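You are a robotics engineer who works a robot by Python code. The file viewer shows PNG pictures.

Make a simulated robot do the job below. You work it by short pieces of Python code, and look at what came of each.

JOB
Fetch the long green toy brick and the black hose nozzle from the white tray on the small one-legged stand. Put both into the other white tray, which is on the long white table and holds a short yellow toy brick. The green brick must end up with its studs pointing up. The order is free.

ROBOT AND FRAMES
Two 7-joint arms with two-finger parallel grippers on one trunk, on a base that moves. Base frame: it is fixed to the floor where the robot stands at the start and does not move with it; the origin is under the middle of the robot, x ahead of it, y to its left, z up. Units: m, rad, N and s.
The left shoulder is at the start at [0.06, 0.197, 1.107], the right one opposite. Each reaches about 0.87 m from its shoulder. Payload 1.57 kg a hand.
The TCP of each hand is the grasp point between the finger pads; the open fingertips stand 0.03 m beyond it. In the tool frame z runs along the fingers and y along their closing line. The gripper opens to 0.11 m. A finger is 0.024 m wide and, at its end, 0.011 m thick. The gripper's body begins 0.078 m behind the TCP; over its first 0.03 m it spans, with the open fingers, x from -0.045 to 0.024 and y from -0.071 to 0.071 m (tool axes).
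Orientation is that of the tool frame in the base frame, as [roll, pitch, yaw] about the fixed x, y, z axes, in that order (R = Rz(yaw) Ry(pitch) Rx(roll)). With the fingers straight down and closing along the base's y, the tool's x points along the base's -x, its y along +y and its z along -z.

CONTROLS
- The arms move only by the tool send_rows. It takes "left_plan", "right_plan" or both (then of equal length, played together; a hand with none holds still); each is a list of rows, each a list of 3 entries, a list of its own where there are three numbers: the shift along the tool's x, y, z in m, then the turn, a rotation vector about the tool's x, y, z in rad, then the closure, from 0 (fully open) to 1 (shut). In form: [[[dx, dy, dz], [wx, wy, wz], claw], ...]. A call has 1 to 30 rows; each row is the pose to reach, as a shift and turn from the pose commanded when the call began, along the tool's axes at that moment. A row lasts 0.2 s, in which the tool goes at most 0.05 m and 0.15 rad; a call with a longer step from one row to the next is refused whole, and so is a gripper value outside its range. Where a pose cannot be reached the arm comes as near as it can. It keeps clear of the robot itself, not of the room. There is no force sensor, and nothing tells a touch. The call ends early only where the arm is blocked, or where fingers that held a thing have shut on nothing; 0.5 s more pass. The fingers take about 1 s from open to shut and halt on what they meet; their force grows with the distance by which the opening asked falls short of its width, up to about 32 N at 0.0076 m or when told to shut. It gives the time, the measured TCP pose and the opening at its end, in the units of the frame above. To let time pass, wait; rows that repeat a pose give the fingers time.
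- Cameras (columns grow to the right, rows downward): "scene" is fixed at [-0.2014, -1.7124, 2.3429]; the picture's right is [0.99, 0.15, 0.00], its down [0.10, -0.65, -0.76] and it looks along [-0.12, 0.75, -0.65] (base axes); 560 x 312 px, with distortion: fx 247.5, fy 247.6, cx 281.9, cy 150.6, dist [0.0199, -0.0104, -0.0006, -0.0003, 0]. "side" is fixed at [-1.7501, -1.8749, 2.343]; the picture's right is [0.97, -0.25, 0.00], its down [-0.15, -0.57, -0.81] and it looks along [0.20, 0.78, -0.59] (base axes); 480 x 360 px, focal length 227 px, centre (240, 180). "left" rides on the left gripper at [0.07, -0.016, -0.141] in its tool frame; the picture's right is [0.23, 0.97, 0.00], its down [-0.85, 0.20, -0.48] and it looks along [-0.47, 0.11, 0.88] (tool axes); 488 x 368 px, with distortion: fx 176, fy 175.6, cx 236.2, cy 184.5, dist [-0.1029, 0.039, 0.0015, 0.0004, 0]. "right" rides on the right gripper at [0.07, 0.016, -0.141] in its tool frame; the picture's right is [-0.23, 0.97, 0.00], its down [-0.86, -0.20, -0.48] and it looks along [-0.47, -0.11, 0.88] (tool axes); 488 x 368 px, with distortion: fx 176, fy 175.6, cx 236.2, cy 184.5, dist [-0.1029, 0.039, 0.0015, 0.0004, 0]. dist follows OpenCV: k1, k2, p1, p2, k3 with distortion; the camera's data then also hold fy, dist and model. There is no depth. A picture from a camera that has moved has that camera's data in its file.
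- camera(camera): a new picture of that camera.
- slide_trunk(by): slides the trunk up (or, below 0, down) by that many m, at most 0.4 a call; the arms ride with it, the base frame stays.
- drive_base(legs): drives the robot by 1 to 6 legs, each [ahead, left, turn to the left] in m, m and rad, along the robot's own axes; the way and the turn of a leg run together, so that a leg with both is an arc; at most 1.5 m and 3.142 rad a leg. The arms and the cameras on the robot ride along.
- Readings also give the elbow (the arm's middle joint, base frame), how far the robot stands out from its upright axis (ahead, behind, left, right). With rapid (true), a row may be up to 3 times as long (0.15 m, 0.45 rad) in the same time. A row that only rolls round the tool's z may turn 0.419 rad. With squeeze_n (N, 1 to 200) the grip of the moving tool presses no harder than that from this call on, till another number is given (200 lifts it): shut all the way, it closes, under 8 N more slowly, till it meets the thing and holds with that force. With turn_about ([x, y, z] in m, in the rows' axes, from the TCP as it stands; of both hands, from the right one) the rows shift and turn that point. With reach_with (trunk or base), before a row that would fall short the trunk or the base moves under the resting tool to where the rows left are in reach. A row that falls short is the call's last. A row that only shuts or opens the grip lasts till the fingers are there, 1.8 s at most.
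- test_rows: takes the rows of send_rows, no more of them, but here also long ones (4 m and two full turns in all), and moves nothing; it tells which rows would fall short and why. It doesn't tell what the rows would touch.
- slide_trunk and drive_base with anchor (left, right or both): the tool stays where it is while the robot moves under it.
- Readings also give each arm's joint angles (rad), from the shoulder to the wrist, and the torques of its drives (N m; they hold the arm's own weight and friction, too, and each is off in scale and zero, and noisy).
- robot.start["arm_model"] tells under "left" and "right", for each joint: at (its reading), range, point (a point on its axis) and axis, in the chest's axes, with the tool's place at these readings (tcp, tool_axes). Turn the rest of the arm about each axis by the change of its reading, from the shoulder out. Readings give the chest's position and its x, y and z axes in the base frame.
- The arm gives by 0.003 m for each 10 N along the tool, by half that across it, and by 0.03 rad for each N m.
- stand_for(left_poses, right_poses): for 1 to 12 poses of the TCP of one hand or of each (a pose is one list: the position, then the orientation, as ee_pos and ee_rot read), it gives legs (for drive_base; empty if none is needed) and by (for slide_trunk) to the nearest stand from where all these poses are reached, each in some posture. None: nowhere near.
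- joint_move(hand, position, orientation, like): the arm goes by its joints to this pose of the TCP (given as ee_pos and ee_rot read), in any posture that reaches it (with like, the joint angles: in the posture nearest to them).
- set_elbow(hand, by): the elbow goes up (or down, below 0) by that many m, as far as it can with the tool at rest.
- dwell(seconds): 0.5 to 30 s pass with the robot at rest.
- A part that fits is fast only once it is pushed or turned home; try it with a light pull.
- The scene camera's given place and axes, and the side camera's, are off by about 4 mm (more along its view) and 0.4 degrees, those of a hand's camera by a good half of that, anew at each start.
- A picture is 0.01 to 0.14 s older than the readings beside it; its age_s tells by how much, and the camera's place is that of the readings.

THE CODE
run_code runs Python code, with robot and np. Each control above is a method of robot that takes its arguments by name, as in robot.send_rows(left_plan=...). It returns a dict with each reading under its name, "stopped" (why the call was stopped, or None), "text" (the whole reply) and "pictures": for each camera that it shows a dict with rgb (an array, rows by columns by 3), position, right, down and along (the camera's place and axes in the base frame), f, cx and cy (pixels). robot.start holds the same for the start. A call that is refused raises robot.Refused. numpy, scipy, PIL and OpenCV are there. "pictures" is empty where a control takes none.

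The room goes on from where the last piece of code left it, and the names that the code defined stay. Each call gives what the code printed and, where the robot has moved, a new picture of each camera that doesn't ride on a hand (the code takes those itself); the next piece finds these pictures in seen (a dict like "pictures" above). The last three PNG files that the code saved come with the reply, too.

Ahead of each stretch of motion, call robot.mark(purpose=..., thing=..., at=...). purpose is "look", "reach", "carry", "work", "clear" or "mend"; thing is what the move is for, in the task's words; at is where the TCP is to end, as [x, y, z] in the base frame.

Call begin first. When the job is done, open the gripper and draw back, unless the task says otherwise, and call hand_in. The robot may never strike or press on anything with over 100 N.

Request:
begin()

```text
The code runs in /workdir/runs/start0.
time_s: 0.0
left_ee_pos: [0.4483, -0.047, 1.0032]
left_ee_rot: [-3.142, -0.001, -3.141]
left_opening: 0.1101
left_joint angles: [-0.415, 0.464, 0.194, 1.628, -0.099, 1.058, 0.637]
left_joint torques: [0.39, -14.79, 1.4, -7.36, 0.13, 0.06, 0.03]
left_elbow: [0.2148, 0.124, 1.3711]
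right_ee_pos: [0.3054, -0.3772, 0.9259]
right_ee_rot: [3.14, 0.002, 3.141]
right_opening: 0.1101
right_joint angles: [0.524, 0.197, -0.12, 2.335, 0.042, 0.609, -0.675]
right_joint torques: [-0.13, -9.54, -1.44, -4.5, -0.14, -0.02, -0.03]
right_elbow: [0.143, -0.2499, 1.4044]
trunk travel left (down, up): [-0.602, 0.388]
robot x, y, heading: [0.0011, -0.0049, -0.003]
stands out: [0.501, 0.29, 0.284, 0.449]
chest position: [0.0029, -0.0007, 1.1063]
chest axes: [[1.0, 0.0, -0.0017], [0.0, 1.0, 0.0014], [0.0017, -0.0014, 1.0]]
at 0 s; pictures: scene, side
```

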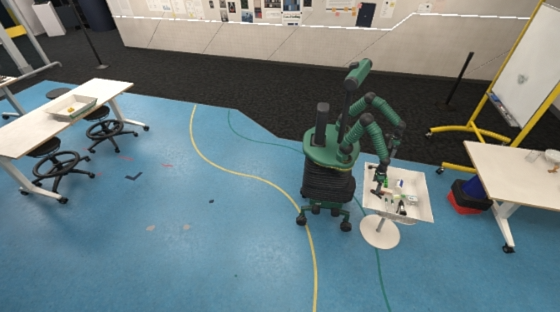

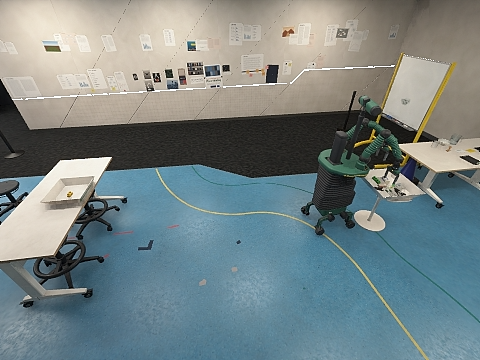

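```python
from PIL import Image
import cv2, json
print(robot.start.keys())
print(robot.start['text'])
print(json.dumps(robot.start['arm_model'],default=str))
P={}
for c in ['left','right','scene','side']:
    r=robot.camera(camera=c)
    p=r['pictures'][c]; P[c]=p
    print(c,{k:v for k,v in p.items() if k!='rgb'})
def save(p,name,s=2,box=None):
    im=Image.fromarray(np.asarray(p['rgb']).astype(np.uint8))
    if box: im=im.crop(box)
    im=im.resize((int(im.width*s),int(im.height*s)),Image.BICUBIC); im.save(name)
save(P['left'],'l.png',2.5);save(P['right'],'r.png',2.5);save(P['scene'],'s.png',8,(340,140,460,260))
```

```text
dict_keys(['stopped', 'text', 'time_s', 'left_ee_pos', 'left_ee_rot', 'left_opening', 'left_joint angles', 'left_joint torques', 'left_elbow', 'right_ee_pos', 'right_ee_rot', 'right_opening', 'right_joint angles', 'right_joint torques', 'right_elbow', 'trunk travel left (down, up)', 'robot x, y, heading', 'stands out', 'chest position', 'chest axes', 'pictures', 'arm_model'])
time_s: 0.0
left_ee_pos: [0.4483, -0.047, 1.0032]
left_ee_rot: [-3.142, -0.001, -3.141]
left_opening: 0.1101
left_joint angles: [-0.415, 0.464, 0.194, 1.628, -0.099, 1.058, 0.637]
left_joint torques: [0.39, -14.79, 1.4, -7.36, 0.13, 0.06, 0.03]
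left_elbow: [0.2148, 0.124, 1.3711]
right_ee_pos: [0.3054, -0.3772, 0.9259]
right_ee_rot: [3.14, 0.002, 3.141]
right_opening: 0.1101
right_joint angles: [0.524, 0.197, -0.12, 2.335, 0.042, 0.609, -0.675]
right_joint torques: [-0.13, -9.54, -1.44, -4.5, -0.14, -0.02, -0.03]
right_elbow: [0.143, -0.2499, 1.4044]
trunk travel left (down, up): [-0.602, 0.388]
robot x, y, heading: [0.0011, -0.0049, -0.003]
stands out: [0.501, 0.29, 0.284, 0.449]
chest position: [0.0029, -0.0007, 1.1063]
chest axes: [[1.0, 0.0, -0.0017], [0.0, 1.0, 0.0014], [0.0017, -0.0014, 1.0]]
{"left": {"at": [-0.41469, 0.46478, 0.19303, 1.62804, -0.09896, 1.05749, 0.63635], "range": [[-2.25147, 2.25147], [-0.31416, 2.70526], [-2.56563, 2.56563], [0.03491, 2.56563], [-2.86234, 2.86234], [-2.00713, 2.00713], [-3.00197, 3.00197]], "point": [[0.0583, 0.1986, -0.0992], [0.0581, 0.1987, 0.0008], [0.0962, 0.182, 0.0842], [0.2108, 0.1242, 0.2632], [0.2962, 0.0655, 0.2457], [0.4439, -0.0436, 0.143], [0.4441, -0.0438, 0.073]], "axis": [[-0.0017, 0.0014, 1.0], [0.4029, 0.9152, -0.0006], [-0.4087, 0.1793, -0.8949], [0.5526, 0.829, -0.0862], [-0.7019, 0.5186, 0.4883], [0.5943, 0.8043, 0.0], [-0.0025, 0.0019, 1.0]], "slides": [false, false, false, false, false, false, false], "tcp": [0.4445, -0.0441, -0.1], "tool_axes": [[-1.0, 0.0, -0.0025], [0.0, 1.0, -0.0019], [0.0025, -0.0019, -1.0]]}, "right": {"at": [0.52412, 0.19809, -0.11973, 2.33508, 0.04206, 0.60947, -0.67597], "range": [[-2.25147, 2.25147], [-0.31416, 2.70526], [-2.56563, 2.56563], [0.03491, 2.56563], [-2.86234, 2.86234], [-2.00713, 2.00713], [-3.00197, 3.00197]], "point": [[0.0583, -0.1958, -0.0987], [0.0581, -0.1956, 0.0013], [0.0738, -0.2047, 0.0927], [0.1383, -0.2468, 0.2992], [0.2063, -0.2993, 0.2385], [0.3007, -0.3749, 0.0664], [0.3008, -0.375, -0.0036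]], "axis": [[0.0017, -0.0014, -1.0], [0.5004, 0.8658, -0.0003], [0.1687, -0.0971, 0.9809], [0.5983, 0.8009, -0.0236], [0.4487, -0.3593, -0.8182], [0.6257, 0.7801, 0.0005], [0.0027, -0.0014, -1.0]], "slides": [false, false, false, false, false, false, false], "tcp": [0.3013, -0.3753, -0.1766], "tool_axes": [[-1.0, 0.0001, -0.0027], [0.0001, 1.0, -0.0014], [0.0027, -0.0014, -1.0]]}}
left {'position': array([ 0.3779, -0.0639,  1.1428]), 'right': array([-2.269e-01,  9.739e-01,  4.000e-04]), 'down': array([0.856 , 0.1992, 0.4771]), 'along': array([ 0.4646,  0.1085, -0.8788]), 'f': 176.0, 'cx': 236.2, 'cy': 184.5, 'fy': 175.6, 'dist': array([-0.1029,  0.039 ,  0.0015,  0.0004,  0.    ]), 'model': 'radial', 'age_s': 0.025}
right {'position': array([ 0.2337, -0.3616,  1.0664]), 'right': array([0.2281, 0.9736, 0.0023]), 'down': array([ 0.8548, -0.2013,  0.4783]), 'along': array([ 0.4662, -0.1072, -0.8782]), 'f': 176.0, 'cx': 236.2, 'cy': 184.5, 'fy': 175.6, 'dist': array([-0.1029,  0.039 ,  0.0015,  0.0004,  0.    ]), 'model': 'radial', 'age_s': 0.026}
scene {'position': array([-0.2014, -1.7124,  2.3429]), 'right': array([0.988 , 0.1544, 0.    ]), 'down': array([ 0.1009, -0.6458, -0.7568]), 'along': array([-0.1168,  0.7477, -0.6536]), 'f': 247.5, 'cx': 281.9, 'cy': 150.6, 'fy': 247.6, 'dist': array([ 0.0199, -0.0104, -0.0006, -0.0003,  0.    ]), 'model': 'radial', 'age_s': 0.033}
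side {'position': array([-1.7501, -1.8749,  2.343 ]), 'right': array([ 0.9674, -0.2534,  0.    ]), 'down': array([-0.1498, -0.5717, -0.8067]), 'along': array([ 0.2044,  0.7804, -0.591 ]), 'f': 226.8, 'cx': 240.0, 'cy': 180.0, 'age_s': 0.014}
at 0 s; pictures: l.png, r.png, s.png
```

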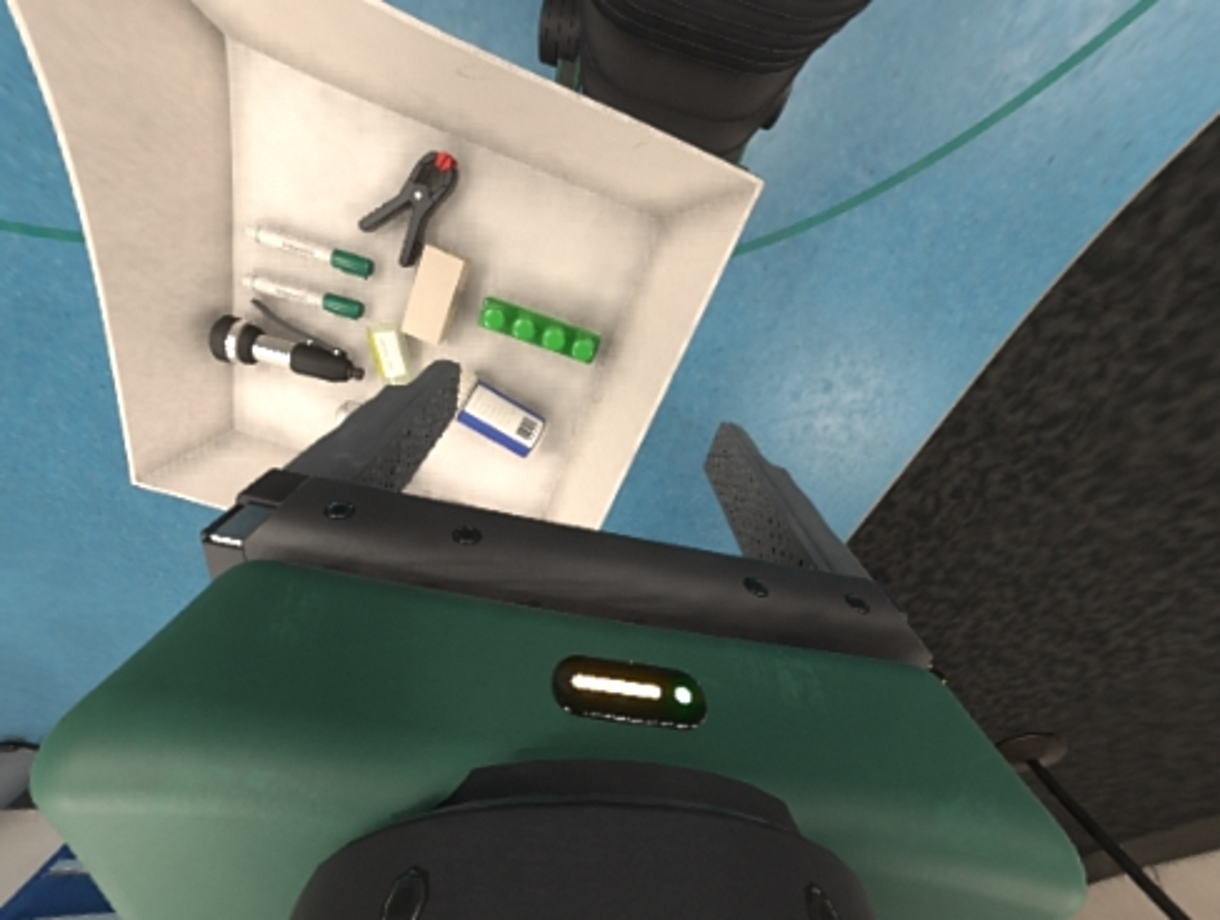

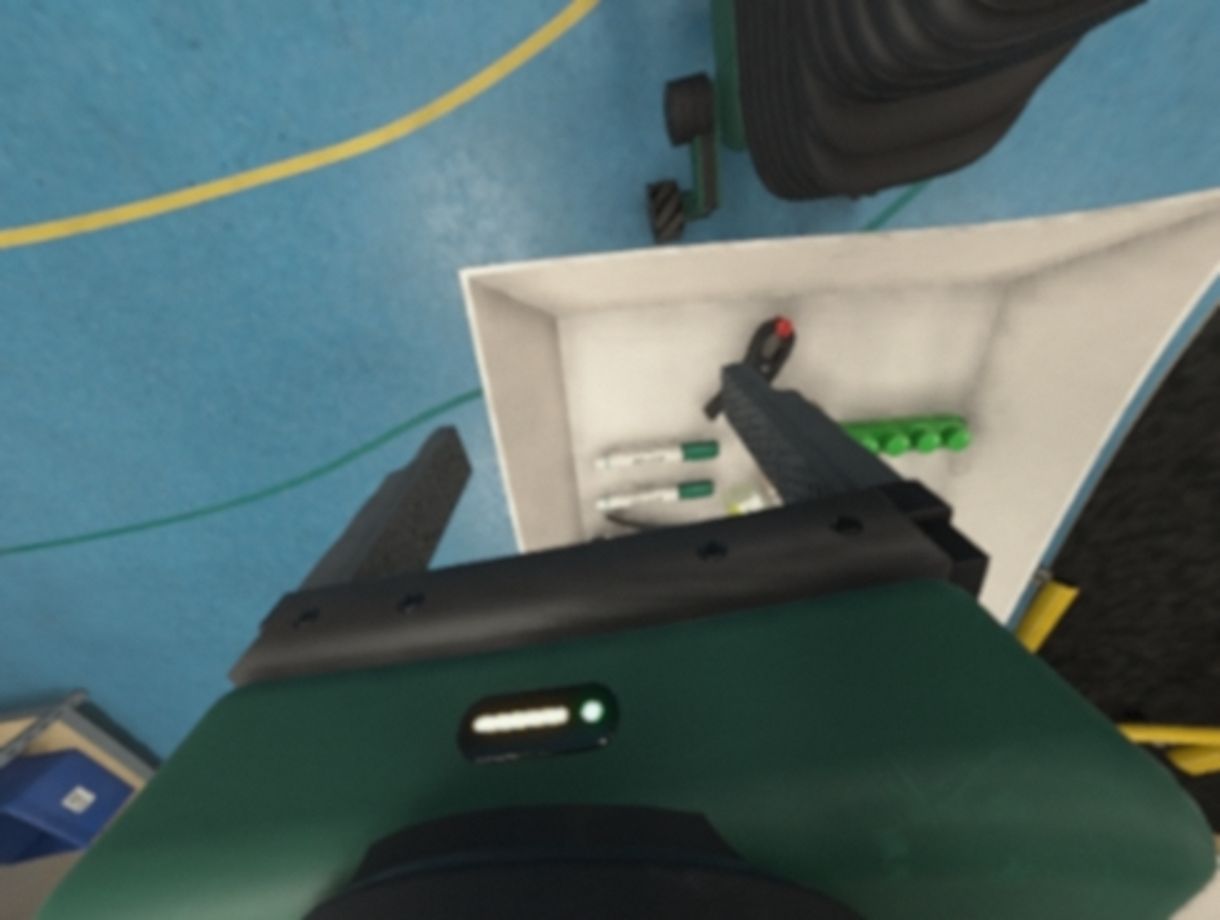

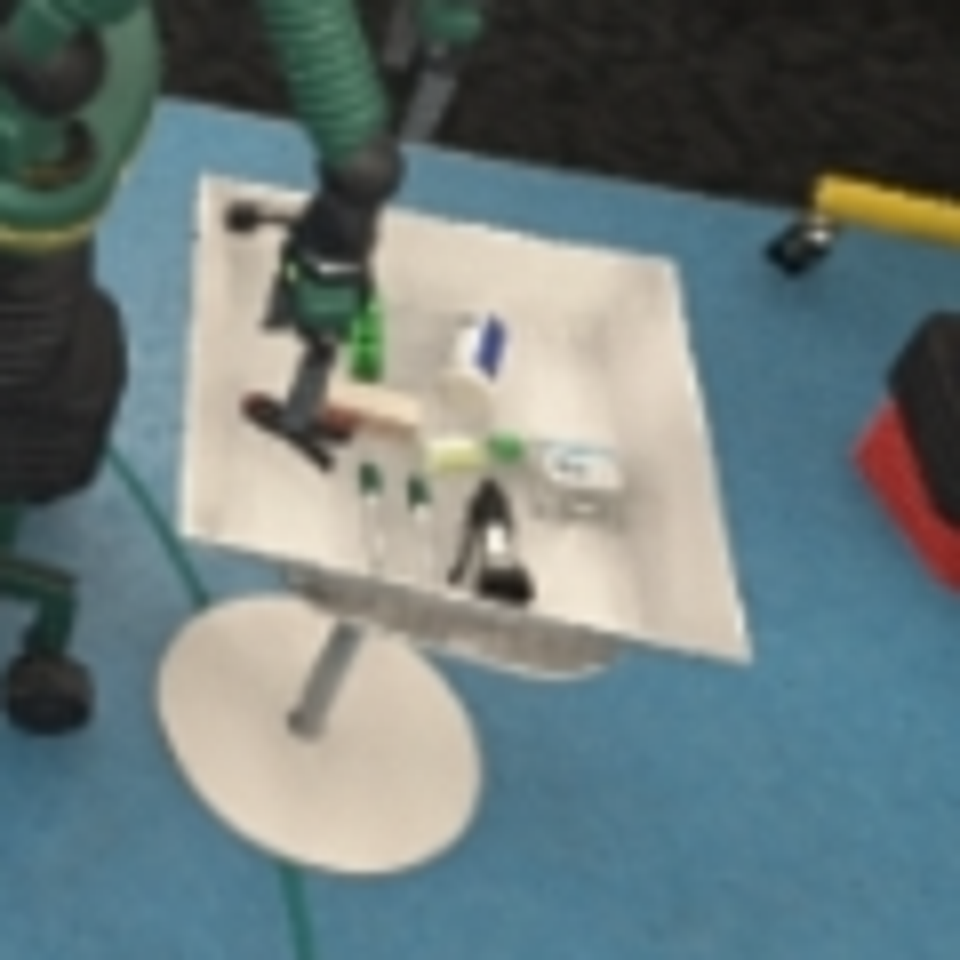

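```python
from scipy.spatial.transform import Rotation as Rot
def K(p): return np.array([[p['f'],0,p['cx']],[0,p.get('fy',p['f']),p['cy']],[0,0,1.]])
def D(p): return np.array(p.get('dist',np.zeros(5)),float)
def Rc(p):
    M=np.stack([p['right'],p['down'],p['along']],1); U,S,Vt=np.linalg.svd(M); return U@Vt
def ray(p,uv):
    n=cv2.undistortPointsIter(np.array([[uv]],float),K(p),D(p),None,None,(cv2.TERM_CRITERIA_COUNT|cv2.TERM_CRITERIA_EPS,100,1e-9))[0,0]
    d=Rc(p)@np.array([n[0],n[1],1.]); return np.array(p['position'],float),d/np.linalg.norm(d)
def atz(p,uv,z):
    o,d=ray(p,uv); return o+d*(z-o[2])/d[2]
def proj(p,X):
    X=np.atleast_2d(np.array(X,float)); Xc=(X-p['position'])@Rc(p)
    return cv2.projectPoints(Xc,np.zeros(3),np.zeros(3),K(p),D(p))[0][:,0,:]
def tri(*obs):
    A=np.zeros((3,3));b=np.zeros(3);rs=[]
    for p,uv in obs:
        o,d=ray(p,uv);M=np.eye(3)-np.outer(d,d);A+=M;b+=M@o;rs.append((o,M))
    X=np.linalg.solve(A,b); return X.round(4),[round(float(np.linalg.norm(M@(X-o))),4) for o,M in rs]
def zoom(p,name,box,s,grid=10):
    from PIL import ImageDraw
    im=Image.fromarray(np.asarray(p['rgb']).astype(np.uint8)).crop(box)
    im=im.resize((int(im.width*s),int(im.height*s)),Image.BICUBIC)
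    dr=ImageDraw.Draw(im)
    for u in range((box[0]//grid+1)*grid,box[2],grid):
        x=(u-box[0]+.5)*s; dr.line([(x,0),(x,8)],fill=(255,0,0)); dr.text((x-8,10),str(u),fill=(255,0,0))
    for v in range((box[1]//grid+1)*grid,box[3],grid):
        y=(v-box[1]+.5)*s; dr.line([(0,y),(8,y)],fill=(255,0,0)); dr.text((10,y-5),str(v),fill=(255,0,0))
    im.save(name)
def uz(box,s,x,y): return (x/s+box[0]-.5,y/s+box[1]-.5)
np.set_printoptions(precision=4,suppress=True)
zoom(P['left'],'l.png',(70,50,260,200),6)
zoom(P['right'],'r.png',(210,100,400,230),6)
zoom(P['side'],'s.png',(0,140,130,310),6)
```

```text
at 0 s; pictures: l.png, r.png, s.png
```

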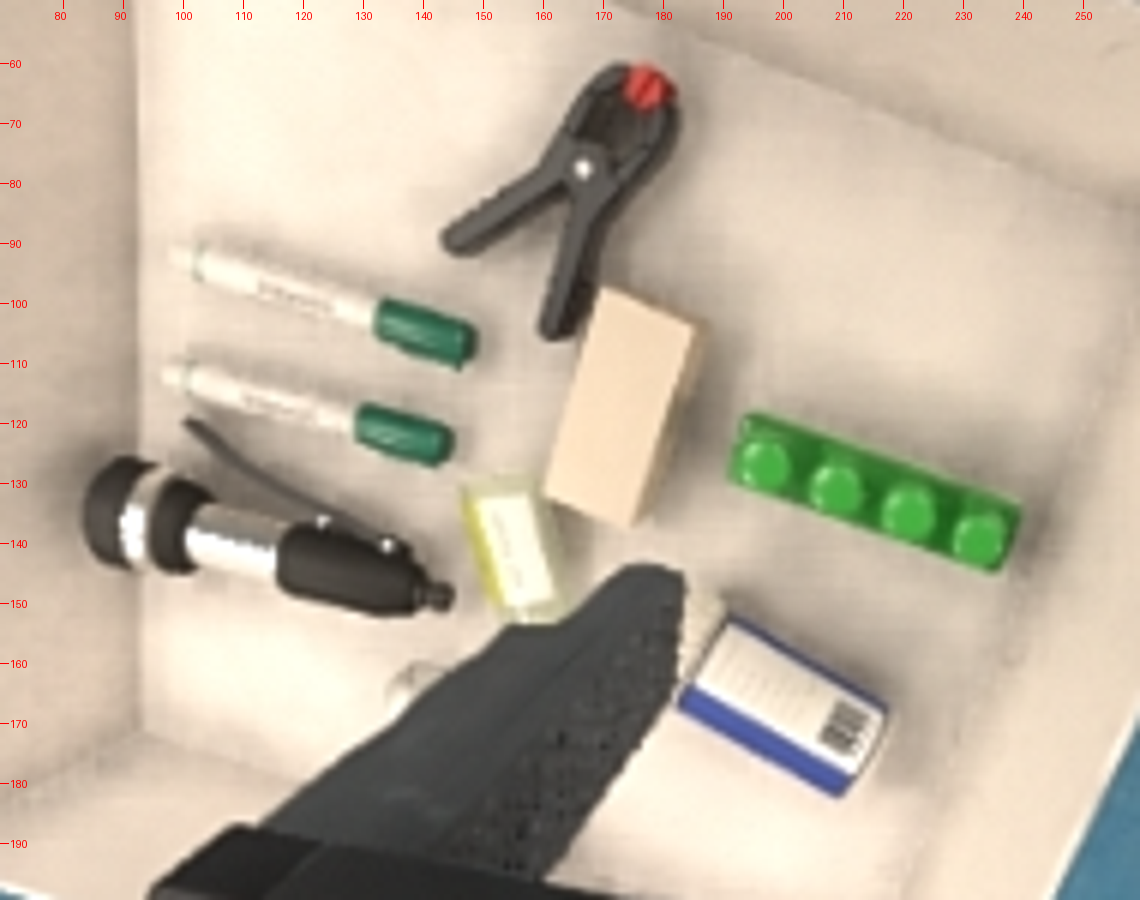

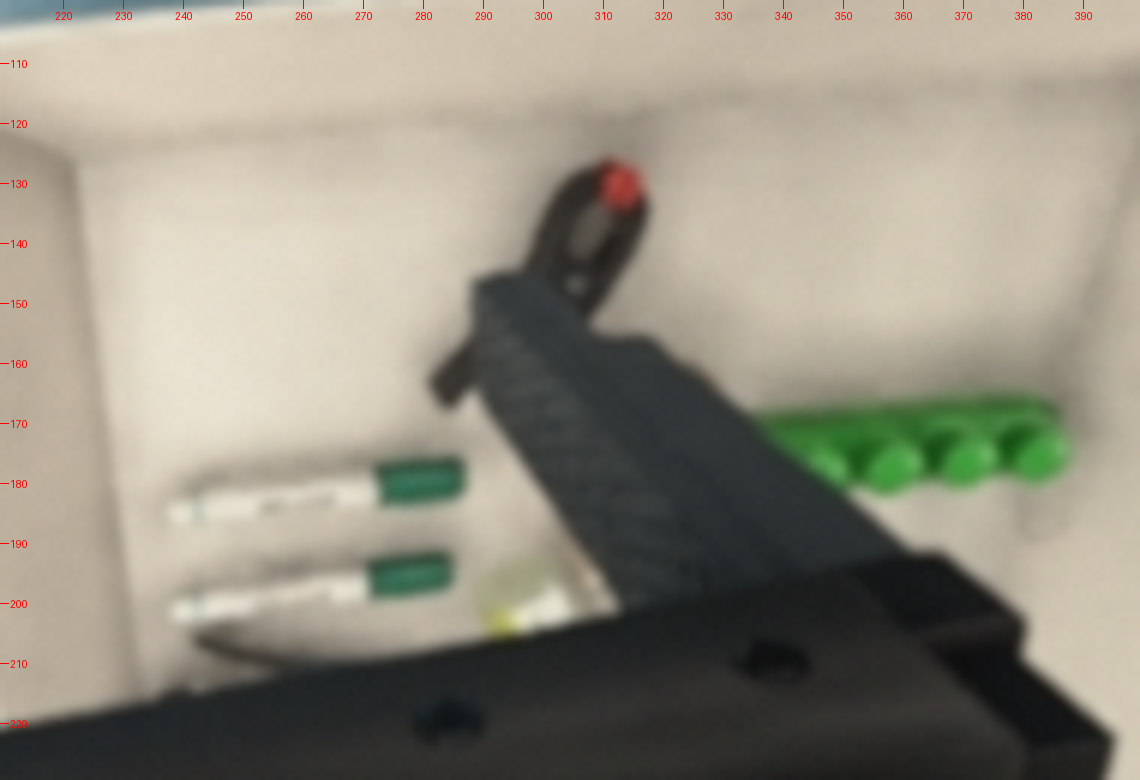

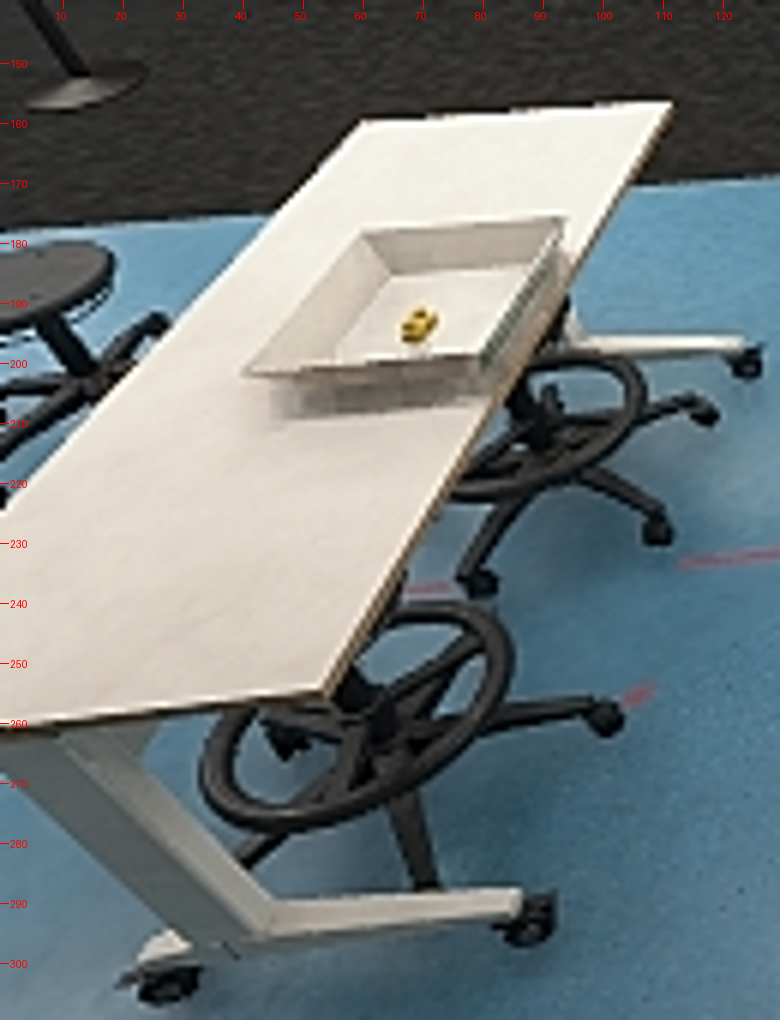

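```python
L=lambda x,y:(P['left'],uz((70,50),6,x,y)); R=lambda x,y:(P['right'],uz((210,100),6,x,y))
L0=lambda x,y:(P['left'],uz((0,0),2.5,x,y)); R0=lambda x,y:(P['right'],uz((0,0),2.5,x,y))
S=lambda x,y:(P['scene'],uz((340,140),8,x,y))
print('red',tri(L(647,87),R(621,186)))
print('rivet',tri(L(583,168),R(577,284)))
print('cap1',tri(L(427,333),R(421,481)))
print('cap2',tri(L(405,434),R(411,575)))
print('m1 end',tri(L(195,262),R(197,508)))
print('m2 end',tri(L(188,378),R(198,607)))
print('lever end',tri(L(186,424),R(197,638)))
print('stud4',tri(L(980,541),R(1040,457)))
print('stud3',tri(L(908,515),R(968,463)))
print('stud2',tri(L(836,490),R(895,468)))
print('floor corner',tri(L0(226,35),R0(556,316)))
print('floor corner2',tri(L0(660,217),R0(1008,283)))
print('rim near left',tri(L0(762,181),S(202,177)))
print('rim near right',tri(R0(462,271),S(183,535)))
print('rim far right',tri(L0(133,484),S(751,662)))
print('nozzle tail',tri(L(452,596),S(490,478)))
print('nozzle silver',tri(L(232,540),S(497,542)))
zoom(P['scene'],'s.png',(0,60,170,220),6)
zoom(P['side'],'s2.png',(290,90,450,250),6)
```

```text
red (array([ 0.3483, -0.2103,  0.6708]), [0.0002, 0.0002])
rivet (array([ 0.3814, -0.2309,  0.6758]), [0.0003, 0.0003])
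cap1 (array([ 0.4588, -0.2981,  0.6642]), [0.0002, 0.0002])
cap2 (array([ 0.5043, -0.3079,  0.6654]), [0.0007, 0.0007])
m1 end (array([ 0.4489, -0.395 ,  0.6669]), [0.0005, 0.0005])
m2 end (array([ 0.4989, -0.405 ,  0.6658]), [0.0004, 0.0004])
lever end (array([ 0.5199, -0.4102,  0.6617]), [0.0008, 0.0008])
stud4 (array([ 0.4895, -0.0468,  0.6941]), [0.0003, 0.0003])
stud3 (array([ 0.4848, -0.0787,  0.6956]), [0.0001, 0.0001])
stud2 (array([ 0.4806, -0.1099,  0.6956]), [0.0006, 0.0006])
floor corner (array([ 0.2973, -0.4095,  0.6481]), [0.0, 0.0])
floor corner2 (array([ 0.3511, -0.0027,  0.6648]), [0.0013, 0.0013])
rim near left (array([0.3058, 0.0587, 0.7582]), [0.0068, 0.0068])
rim near right (array([ 0.2367, -0.4514,  0.7511]), [0.0007, 0.0007])
rim far right (array([ 0.7341, -0.5143,  0.7481]), [0.0034, 0.0034])
nozzle tail (array([ 0.571 , -0.277 ,  0.6859]), [0.0033, 0.0033])
nozzle silver (array([ 0.558 , -0.3696,  0.6987]), [0.0011, 0.0011])
at 0 s; pictures: s.png, s2.png
```

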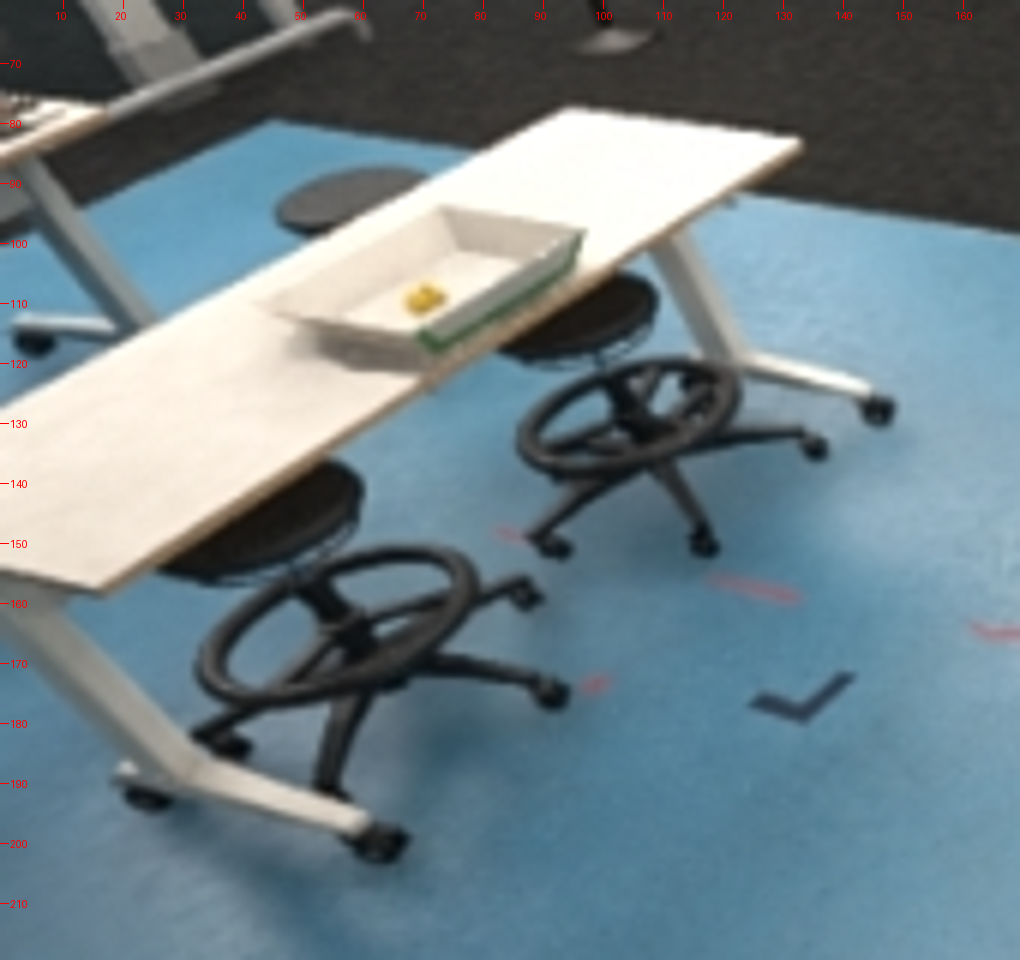

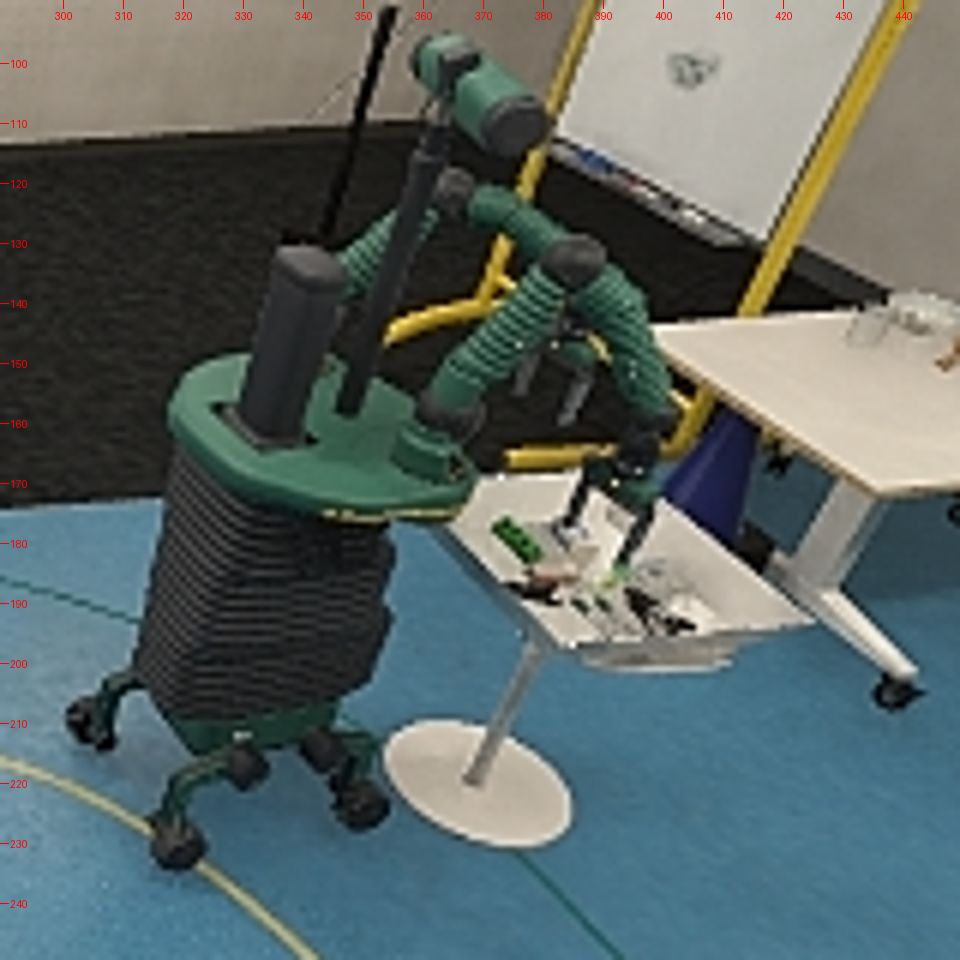

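```python
A=lambda x,y:(P['scene'],uz((0,60),6,x,y)); B=lambda x,y:(P['side'],uz((0,140),6,x,y))
for n,a,b in [('tab near -y',(104,588),(326,690)),('tab near +y',(802,139),(673,101)),('tab far +y',(568,108),(361,121)),
 ('rim far +y',(441,205),(361,230)),('rim near +y',(584,230),(565,218)),('rim near -y',(418,334),(480,355)),('rim far -y',(258,309),(243,373)),
 ('floor far +y',(460,250),(391,274)),('yellow',(425,298),(419,325)),
 ('foot+y',(878,408),(747,361)),('foot-y',(382,842),(530,920)),('st1 a',(815,446),(704,410)),('st1 b',(704,541),(657,529)),('st1 c',(553,546),(479,582)),
 ('st2 b',(551,692),(604,717))]:
    print(n,tri(A(*a),B(*b)))
print('st2 a',atz(*A(525,592),0.03))
for n,a in [('st1 a',(815,446)),('st1 b',(704,541)),('st1 c',(553,546)),('st2 b',(551,692))]: print(n,atz(*A(*a),0.03))
def ortho(p,z,x0,x1,y0,y1,res=0.0005,name='o.png',step=0.05):
    # image up = +x, left = +y
    from PIL import ImageDraw
    xs=np.arange(x1,x0,-res); ys=np.arange(y1,y0,-res)
    X,Y=np.meshgrid(xs,ys,indexing='ij')
    Q=np.stack([X.ravel(),Y.ravel(),np.full(X.size,z)],1)
    Xc=(Q-p['position'])@Rc(p); x=Xc[:,0]/Xc[:,2]; y=Xc[:,1]/Xc[:,2]; r2=x*x+y*y; k=D(p)
    f=1+k[0]*r2+k[1]*r2*r2
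    u=(x*f+2*k[2]*x*y+k[3]*(r2+2*x*x))*p['f']+p['cx']; v=(y*f+k[2]*(r2+2*y*y)+2*k[3]*x*y)*p.get('fy',p['f'])+p['cy']
    u[Xc[:,2]<0.01]=-10
    im=cv2.remap(np.asarray(p['rgb']).astype(np.uint8),u.reshape(X.shape).astype(np.float32),v.reshape(X.shape).astype(np.float32),cv2.INTER_CUBIC)
    im=Image.fromarray(im); dr=ImageDraw.Draw(im,'RGBA')
    for x in np.arange(np.ceil(x0/step)*step,x1,step):
        r=(x1-x)/res; dr.line([(0,r),(im.width,r)],fill=(255,0,0,70)); dr.text((2,r),'x%.2f'%x,fill=(255,0,0))
    for y in np.arange(np.ceil(y0/step)*step,y1,step):
        c=(y1-y)/res; dr.line([(c,0),(c,im.height)],fill=(255,0,0,70)); dr.text((c+2,2),'y%.2f'%y,fill=(255,0,0))
    im.save(name); return im
ortho(P['left'],0.68,0.25,0.78,-0.55,0.08,0.0006,'o1.png')
ortho(P['scene'],0.68,0.25,0.78,-0.55,0.08,0.0006,'o2.png')
```

```text
tab near -y (array([-2.9424, -0.379 ,  0.7478]), [0.0028, 0.0028])
tab near +y (array([-2.7723,  1.1983,  0.7673]), [0.0072, 0.0072])
tab far +y (array([-3.423 ,  1.2608,  0.772 ]), [0.0029, 0.0029])
rim far +y (array([-3.1975,  0.6626,  0.8462]), [0.002, 0.002])
rim near +y (array([-2.8387,  0.618 ,  0.8424]), [0.0037, 0.0037])
rim near -y (array([-2.8916,  0.2431,  0.8246]), [0.0059, 0.0059])
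rim far -y (array([-3.2486,  0.2707,  0.8332]), [0.0001, 0.0001])
floor far +y (array([-3.167 ,  0.6219,  0.7664]), [0.0024, 0.0024])
yellow (array([-3.0487,  0.4108,  0.7872]), [0.0042, 0.0042])
foot+y (array([-2.7996,  1.1045,  0.062 ]), [0.0061, 0.0061])
foot-y (array([-2.9564, -0.3251,  0.0398]), [0.0034, 0.0034])
st1 a (array([-2.878 ,  0.9446,  0.0519]), [0.0026, 0.0026])
st1 b (array([-2.9161,  0.5649,  0.0483]), [0.0042, 0.0042])
st1 c (array([-3.2533,  0.4976,  0.0475]), [0.0021, 0.0021])
st2 b (array([-2.9251,  0.0782,  0.0396]), [0.0038, 0.0038])
st2 a [-3.2252  0.3633  0.03  ]
st1 a [-2.9062  0.974   0.03  ]
st1 b [-2.9418  0.589   0.03  ]
st1 c [-3.2789  0.5175  0.03  ]
st2 b [-2.9398  0.0906  0.03  ]
at 0 s; pictures: o1.png, o2.png
```

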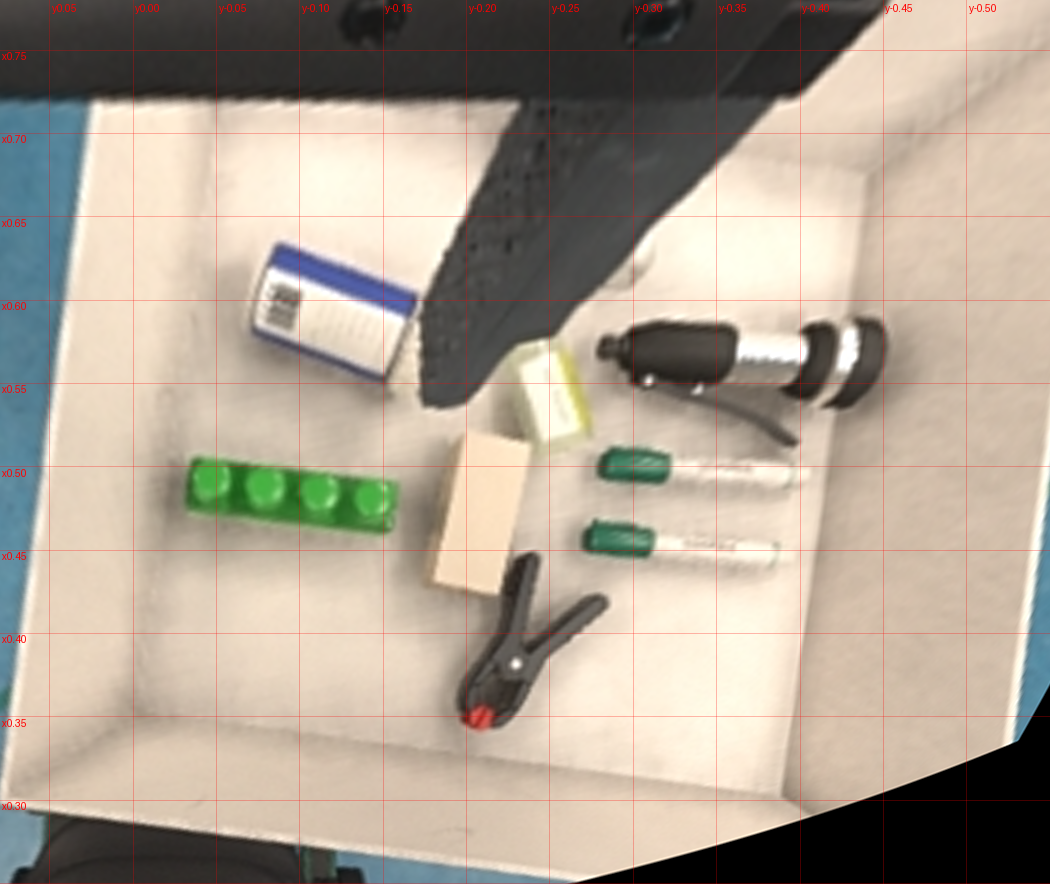

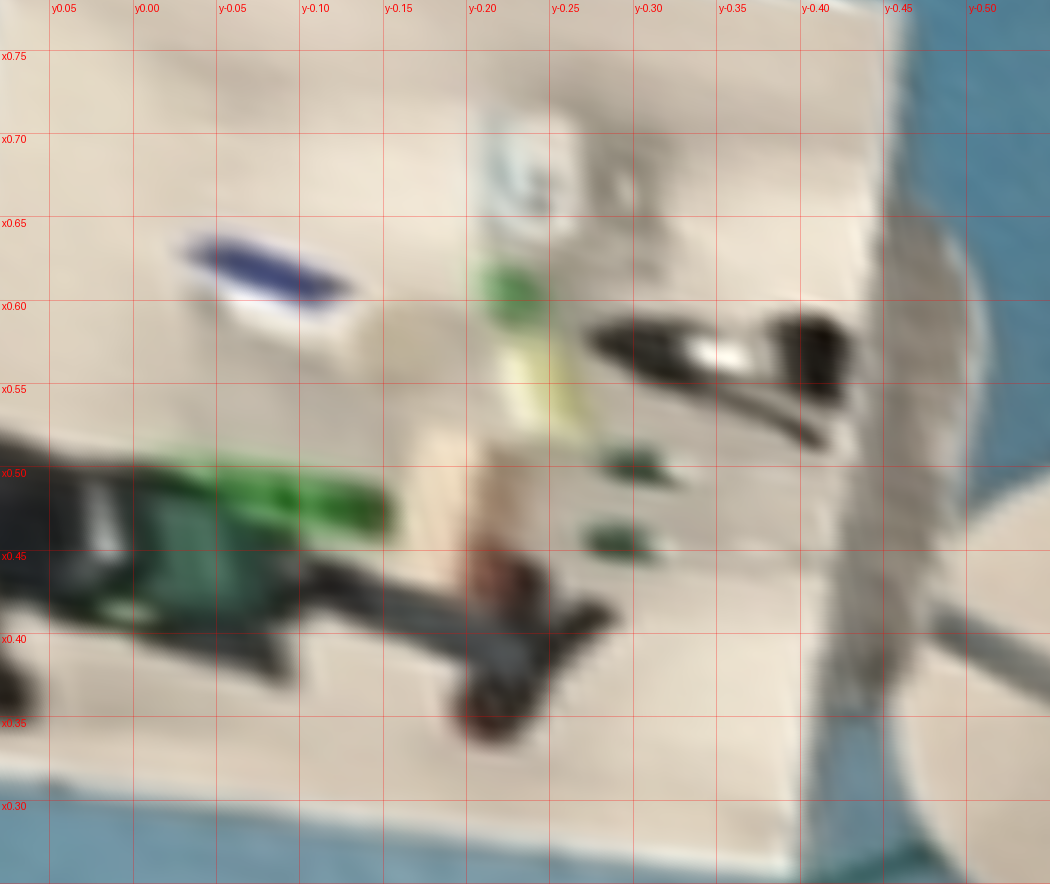

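```python
from scipy.spatial.transform import Slerp
ST=dict(robot.start)
def pose(h,st=None):
    st=st or ST
    return np.array(st[h+'_ee_pos'],float),Rot.from_euler('xyz',st[h+'_ee_rot'])
def down(yaw_deg): return Rot.from_euler('z',yaw_deg,degrees=True)*Rot.from_matrix(np.diag([-1.,1,-1]))
def claw(w): return float(np.clip(1-w/0.11,0,1))
CL={'left':0.,'right':0.}
def prof(n,ramp=0.25):
    t=(np.arange(n*20)+.5)/(n*20); v=np.minimum(1,np.minimum(t,1-t)/ramp); s=np.cumsum(v)/v.sum(); return s[19::20]
def torows(h,poses):
    p0,R0_=pose(h)
    return [[R0_.inv().apply(p-p0).tolist(),(R0_.inv()*Rr).as_rotvec().tolist(),float(c)] for p,Rr,c in poses]
def line(h,p1,R1=None,c1=None,n=10,via=None,frm=None):
    p0,R0_=pose(h); c0=CL[h]
    if frm is not None: p0,R0_,c0=frm
    R1=R0_ if R1 is None else R1; c1=c0 if c1 is None else c1; p1=np.array(p1,float)
    rv=(R0_.inv()*R1).as_rotvec(); out=[]
    for s in prof(n):
        s=min(s,1.)
        pts=[p0]+[np.array(v,float) for v in (via or [])]+[p1]
        while len(pts)>1: pts=[a*(1-s)+b*s for a,b in zip(pts[:-1],pts[1:])]
        out.append((pts[0],R0_*Rot.from_rotvec(rv*s),c0+(c1-c0)*s))
    return out
def upd(r):
    for k,v in r.items():
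        if k not in('pictures',): ST[k]=v
    print(r['text']); return r
def send(left=None,right=None,test=False,**kw):
    a={}
    if left: a['left_plan']=torows('left',left)
    if right: a['right_plan']=torows('right',right)
    if test:
        r=robot.test_rows(**a); print(r['text']); return r
    r=robot.send_rows(**a,**kw)
    if left: CL['left']=left[-1][2]
    if right: CL['right']=right[-1][2]
    return upd(r)
def cam(c): return robot.camera(camera=c)['pictures'][c]
pl=line('left',[0.4825,-0.094,0.80],down(-98),claw(0.075),16)
pr=line('right',[0.563,-0.335,0.80],down(82),claw(0.085),16,via=[[0.53,-0.34,0.92]])
send(pl,pr,test=True)
send(pl+line('left',[0.4825,-0.094,0.689],n=5,frm=pl[-1]),pr+line('right',[0.563,-0.335,0.689],n=5,frm=pr[-1]),test=True)
```

```text
every row is in reach
every row is in reach
at 0 s; pictures: scene, side
```

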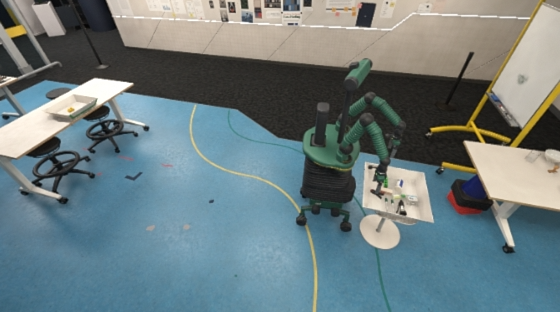

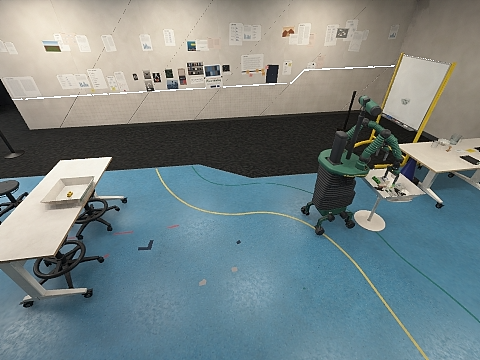

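```python
robot.mark(purpose='reach',thing='long green toy brick (left hand) and black hose nozzle (right hand)',at=[0.4825,-0.094,0.80])
r=send(pl,pr)
P1={c:cam(c) for c in ['left','right']}
save(P1['left'],'l.png',2.5);save(P1['right'],'r.png',2.5)
ortho(P1['right'],0.675,0.44,0.72,-0.50,-0.18,0.0003,'o1.png',0.02)
```

```text
time_s: 4.5
left_ee_pos: [0.4808, -0.092, 0.8022]
left_ee_rot: [3.137, -0.006, 1.432]
left_opening: 0.0751
left_joint angles: [-0.316, 1.018, 0.443, 1.45, -0.545, 0.792, -0.747]
left_joint torques: [0.63, -18.47, 2.95, -6.29, 0.13, 0.12, 0.0]
left_elbow: [0.3209, 0.0945, 1.2446]
right_ee_pos: [0.5604, -0.3342, 0.802]
right_ee_rot: [3.138, 0.002, -1.714]
right_opening: 0.0858
right_joint angles: [0.41, 1.002, 0.223, 1.4, -0.274, 0.771, -1.517]
right_joint torques: [0.0, -18.46, 0.43, -5.27, -0.1, 0.13, -0.02]
right_elbow: [0.3205, -0.3028, 1.2434]
left joints allow a turn about the tool's z of: [2.618, -1.222]
right joints allow a turn about the tool's z of: [5.236, -1.92]
trunk travel left (down, up): [-0.602, 0.388]
robot x, y, heading: [0.0011, -0.0049, -0.003]
stands out: [0.621, 0.289, 0.28, 0.427]
chest position: [0.003, -0.0024, 1.1053]
chest axes: [[1.0, 0.0, -0.0027], [0.0, 1.0, 0.0015], [0.0027, -0.0015, 1.0]]
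at 4 s; pictures: scene, side, l.png, r.png, o1.png
```

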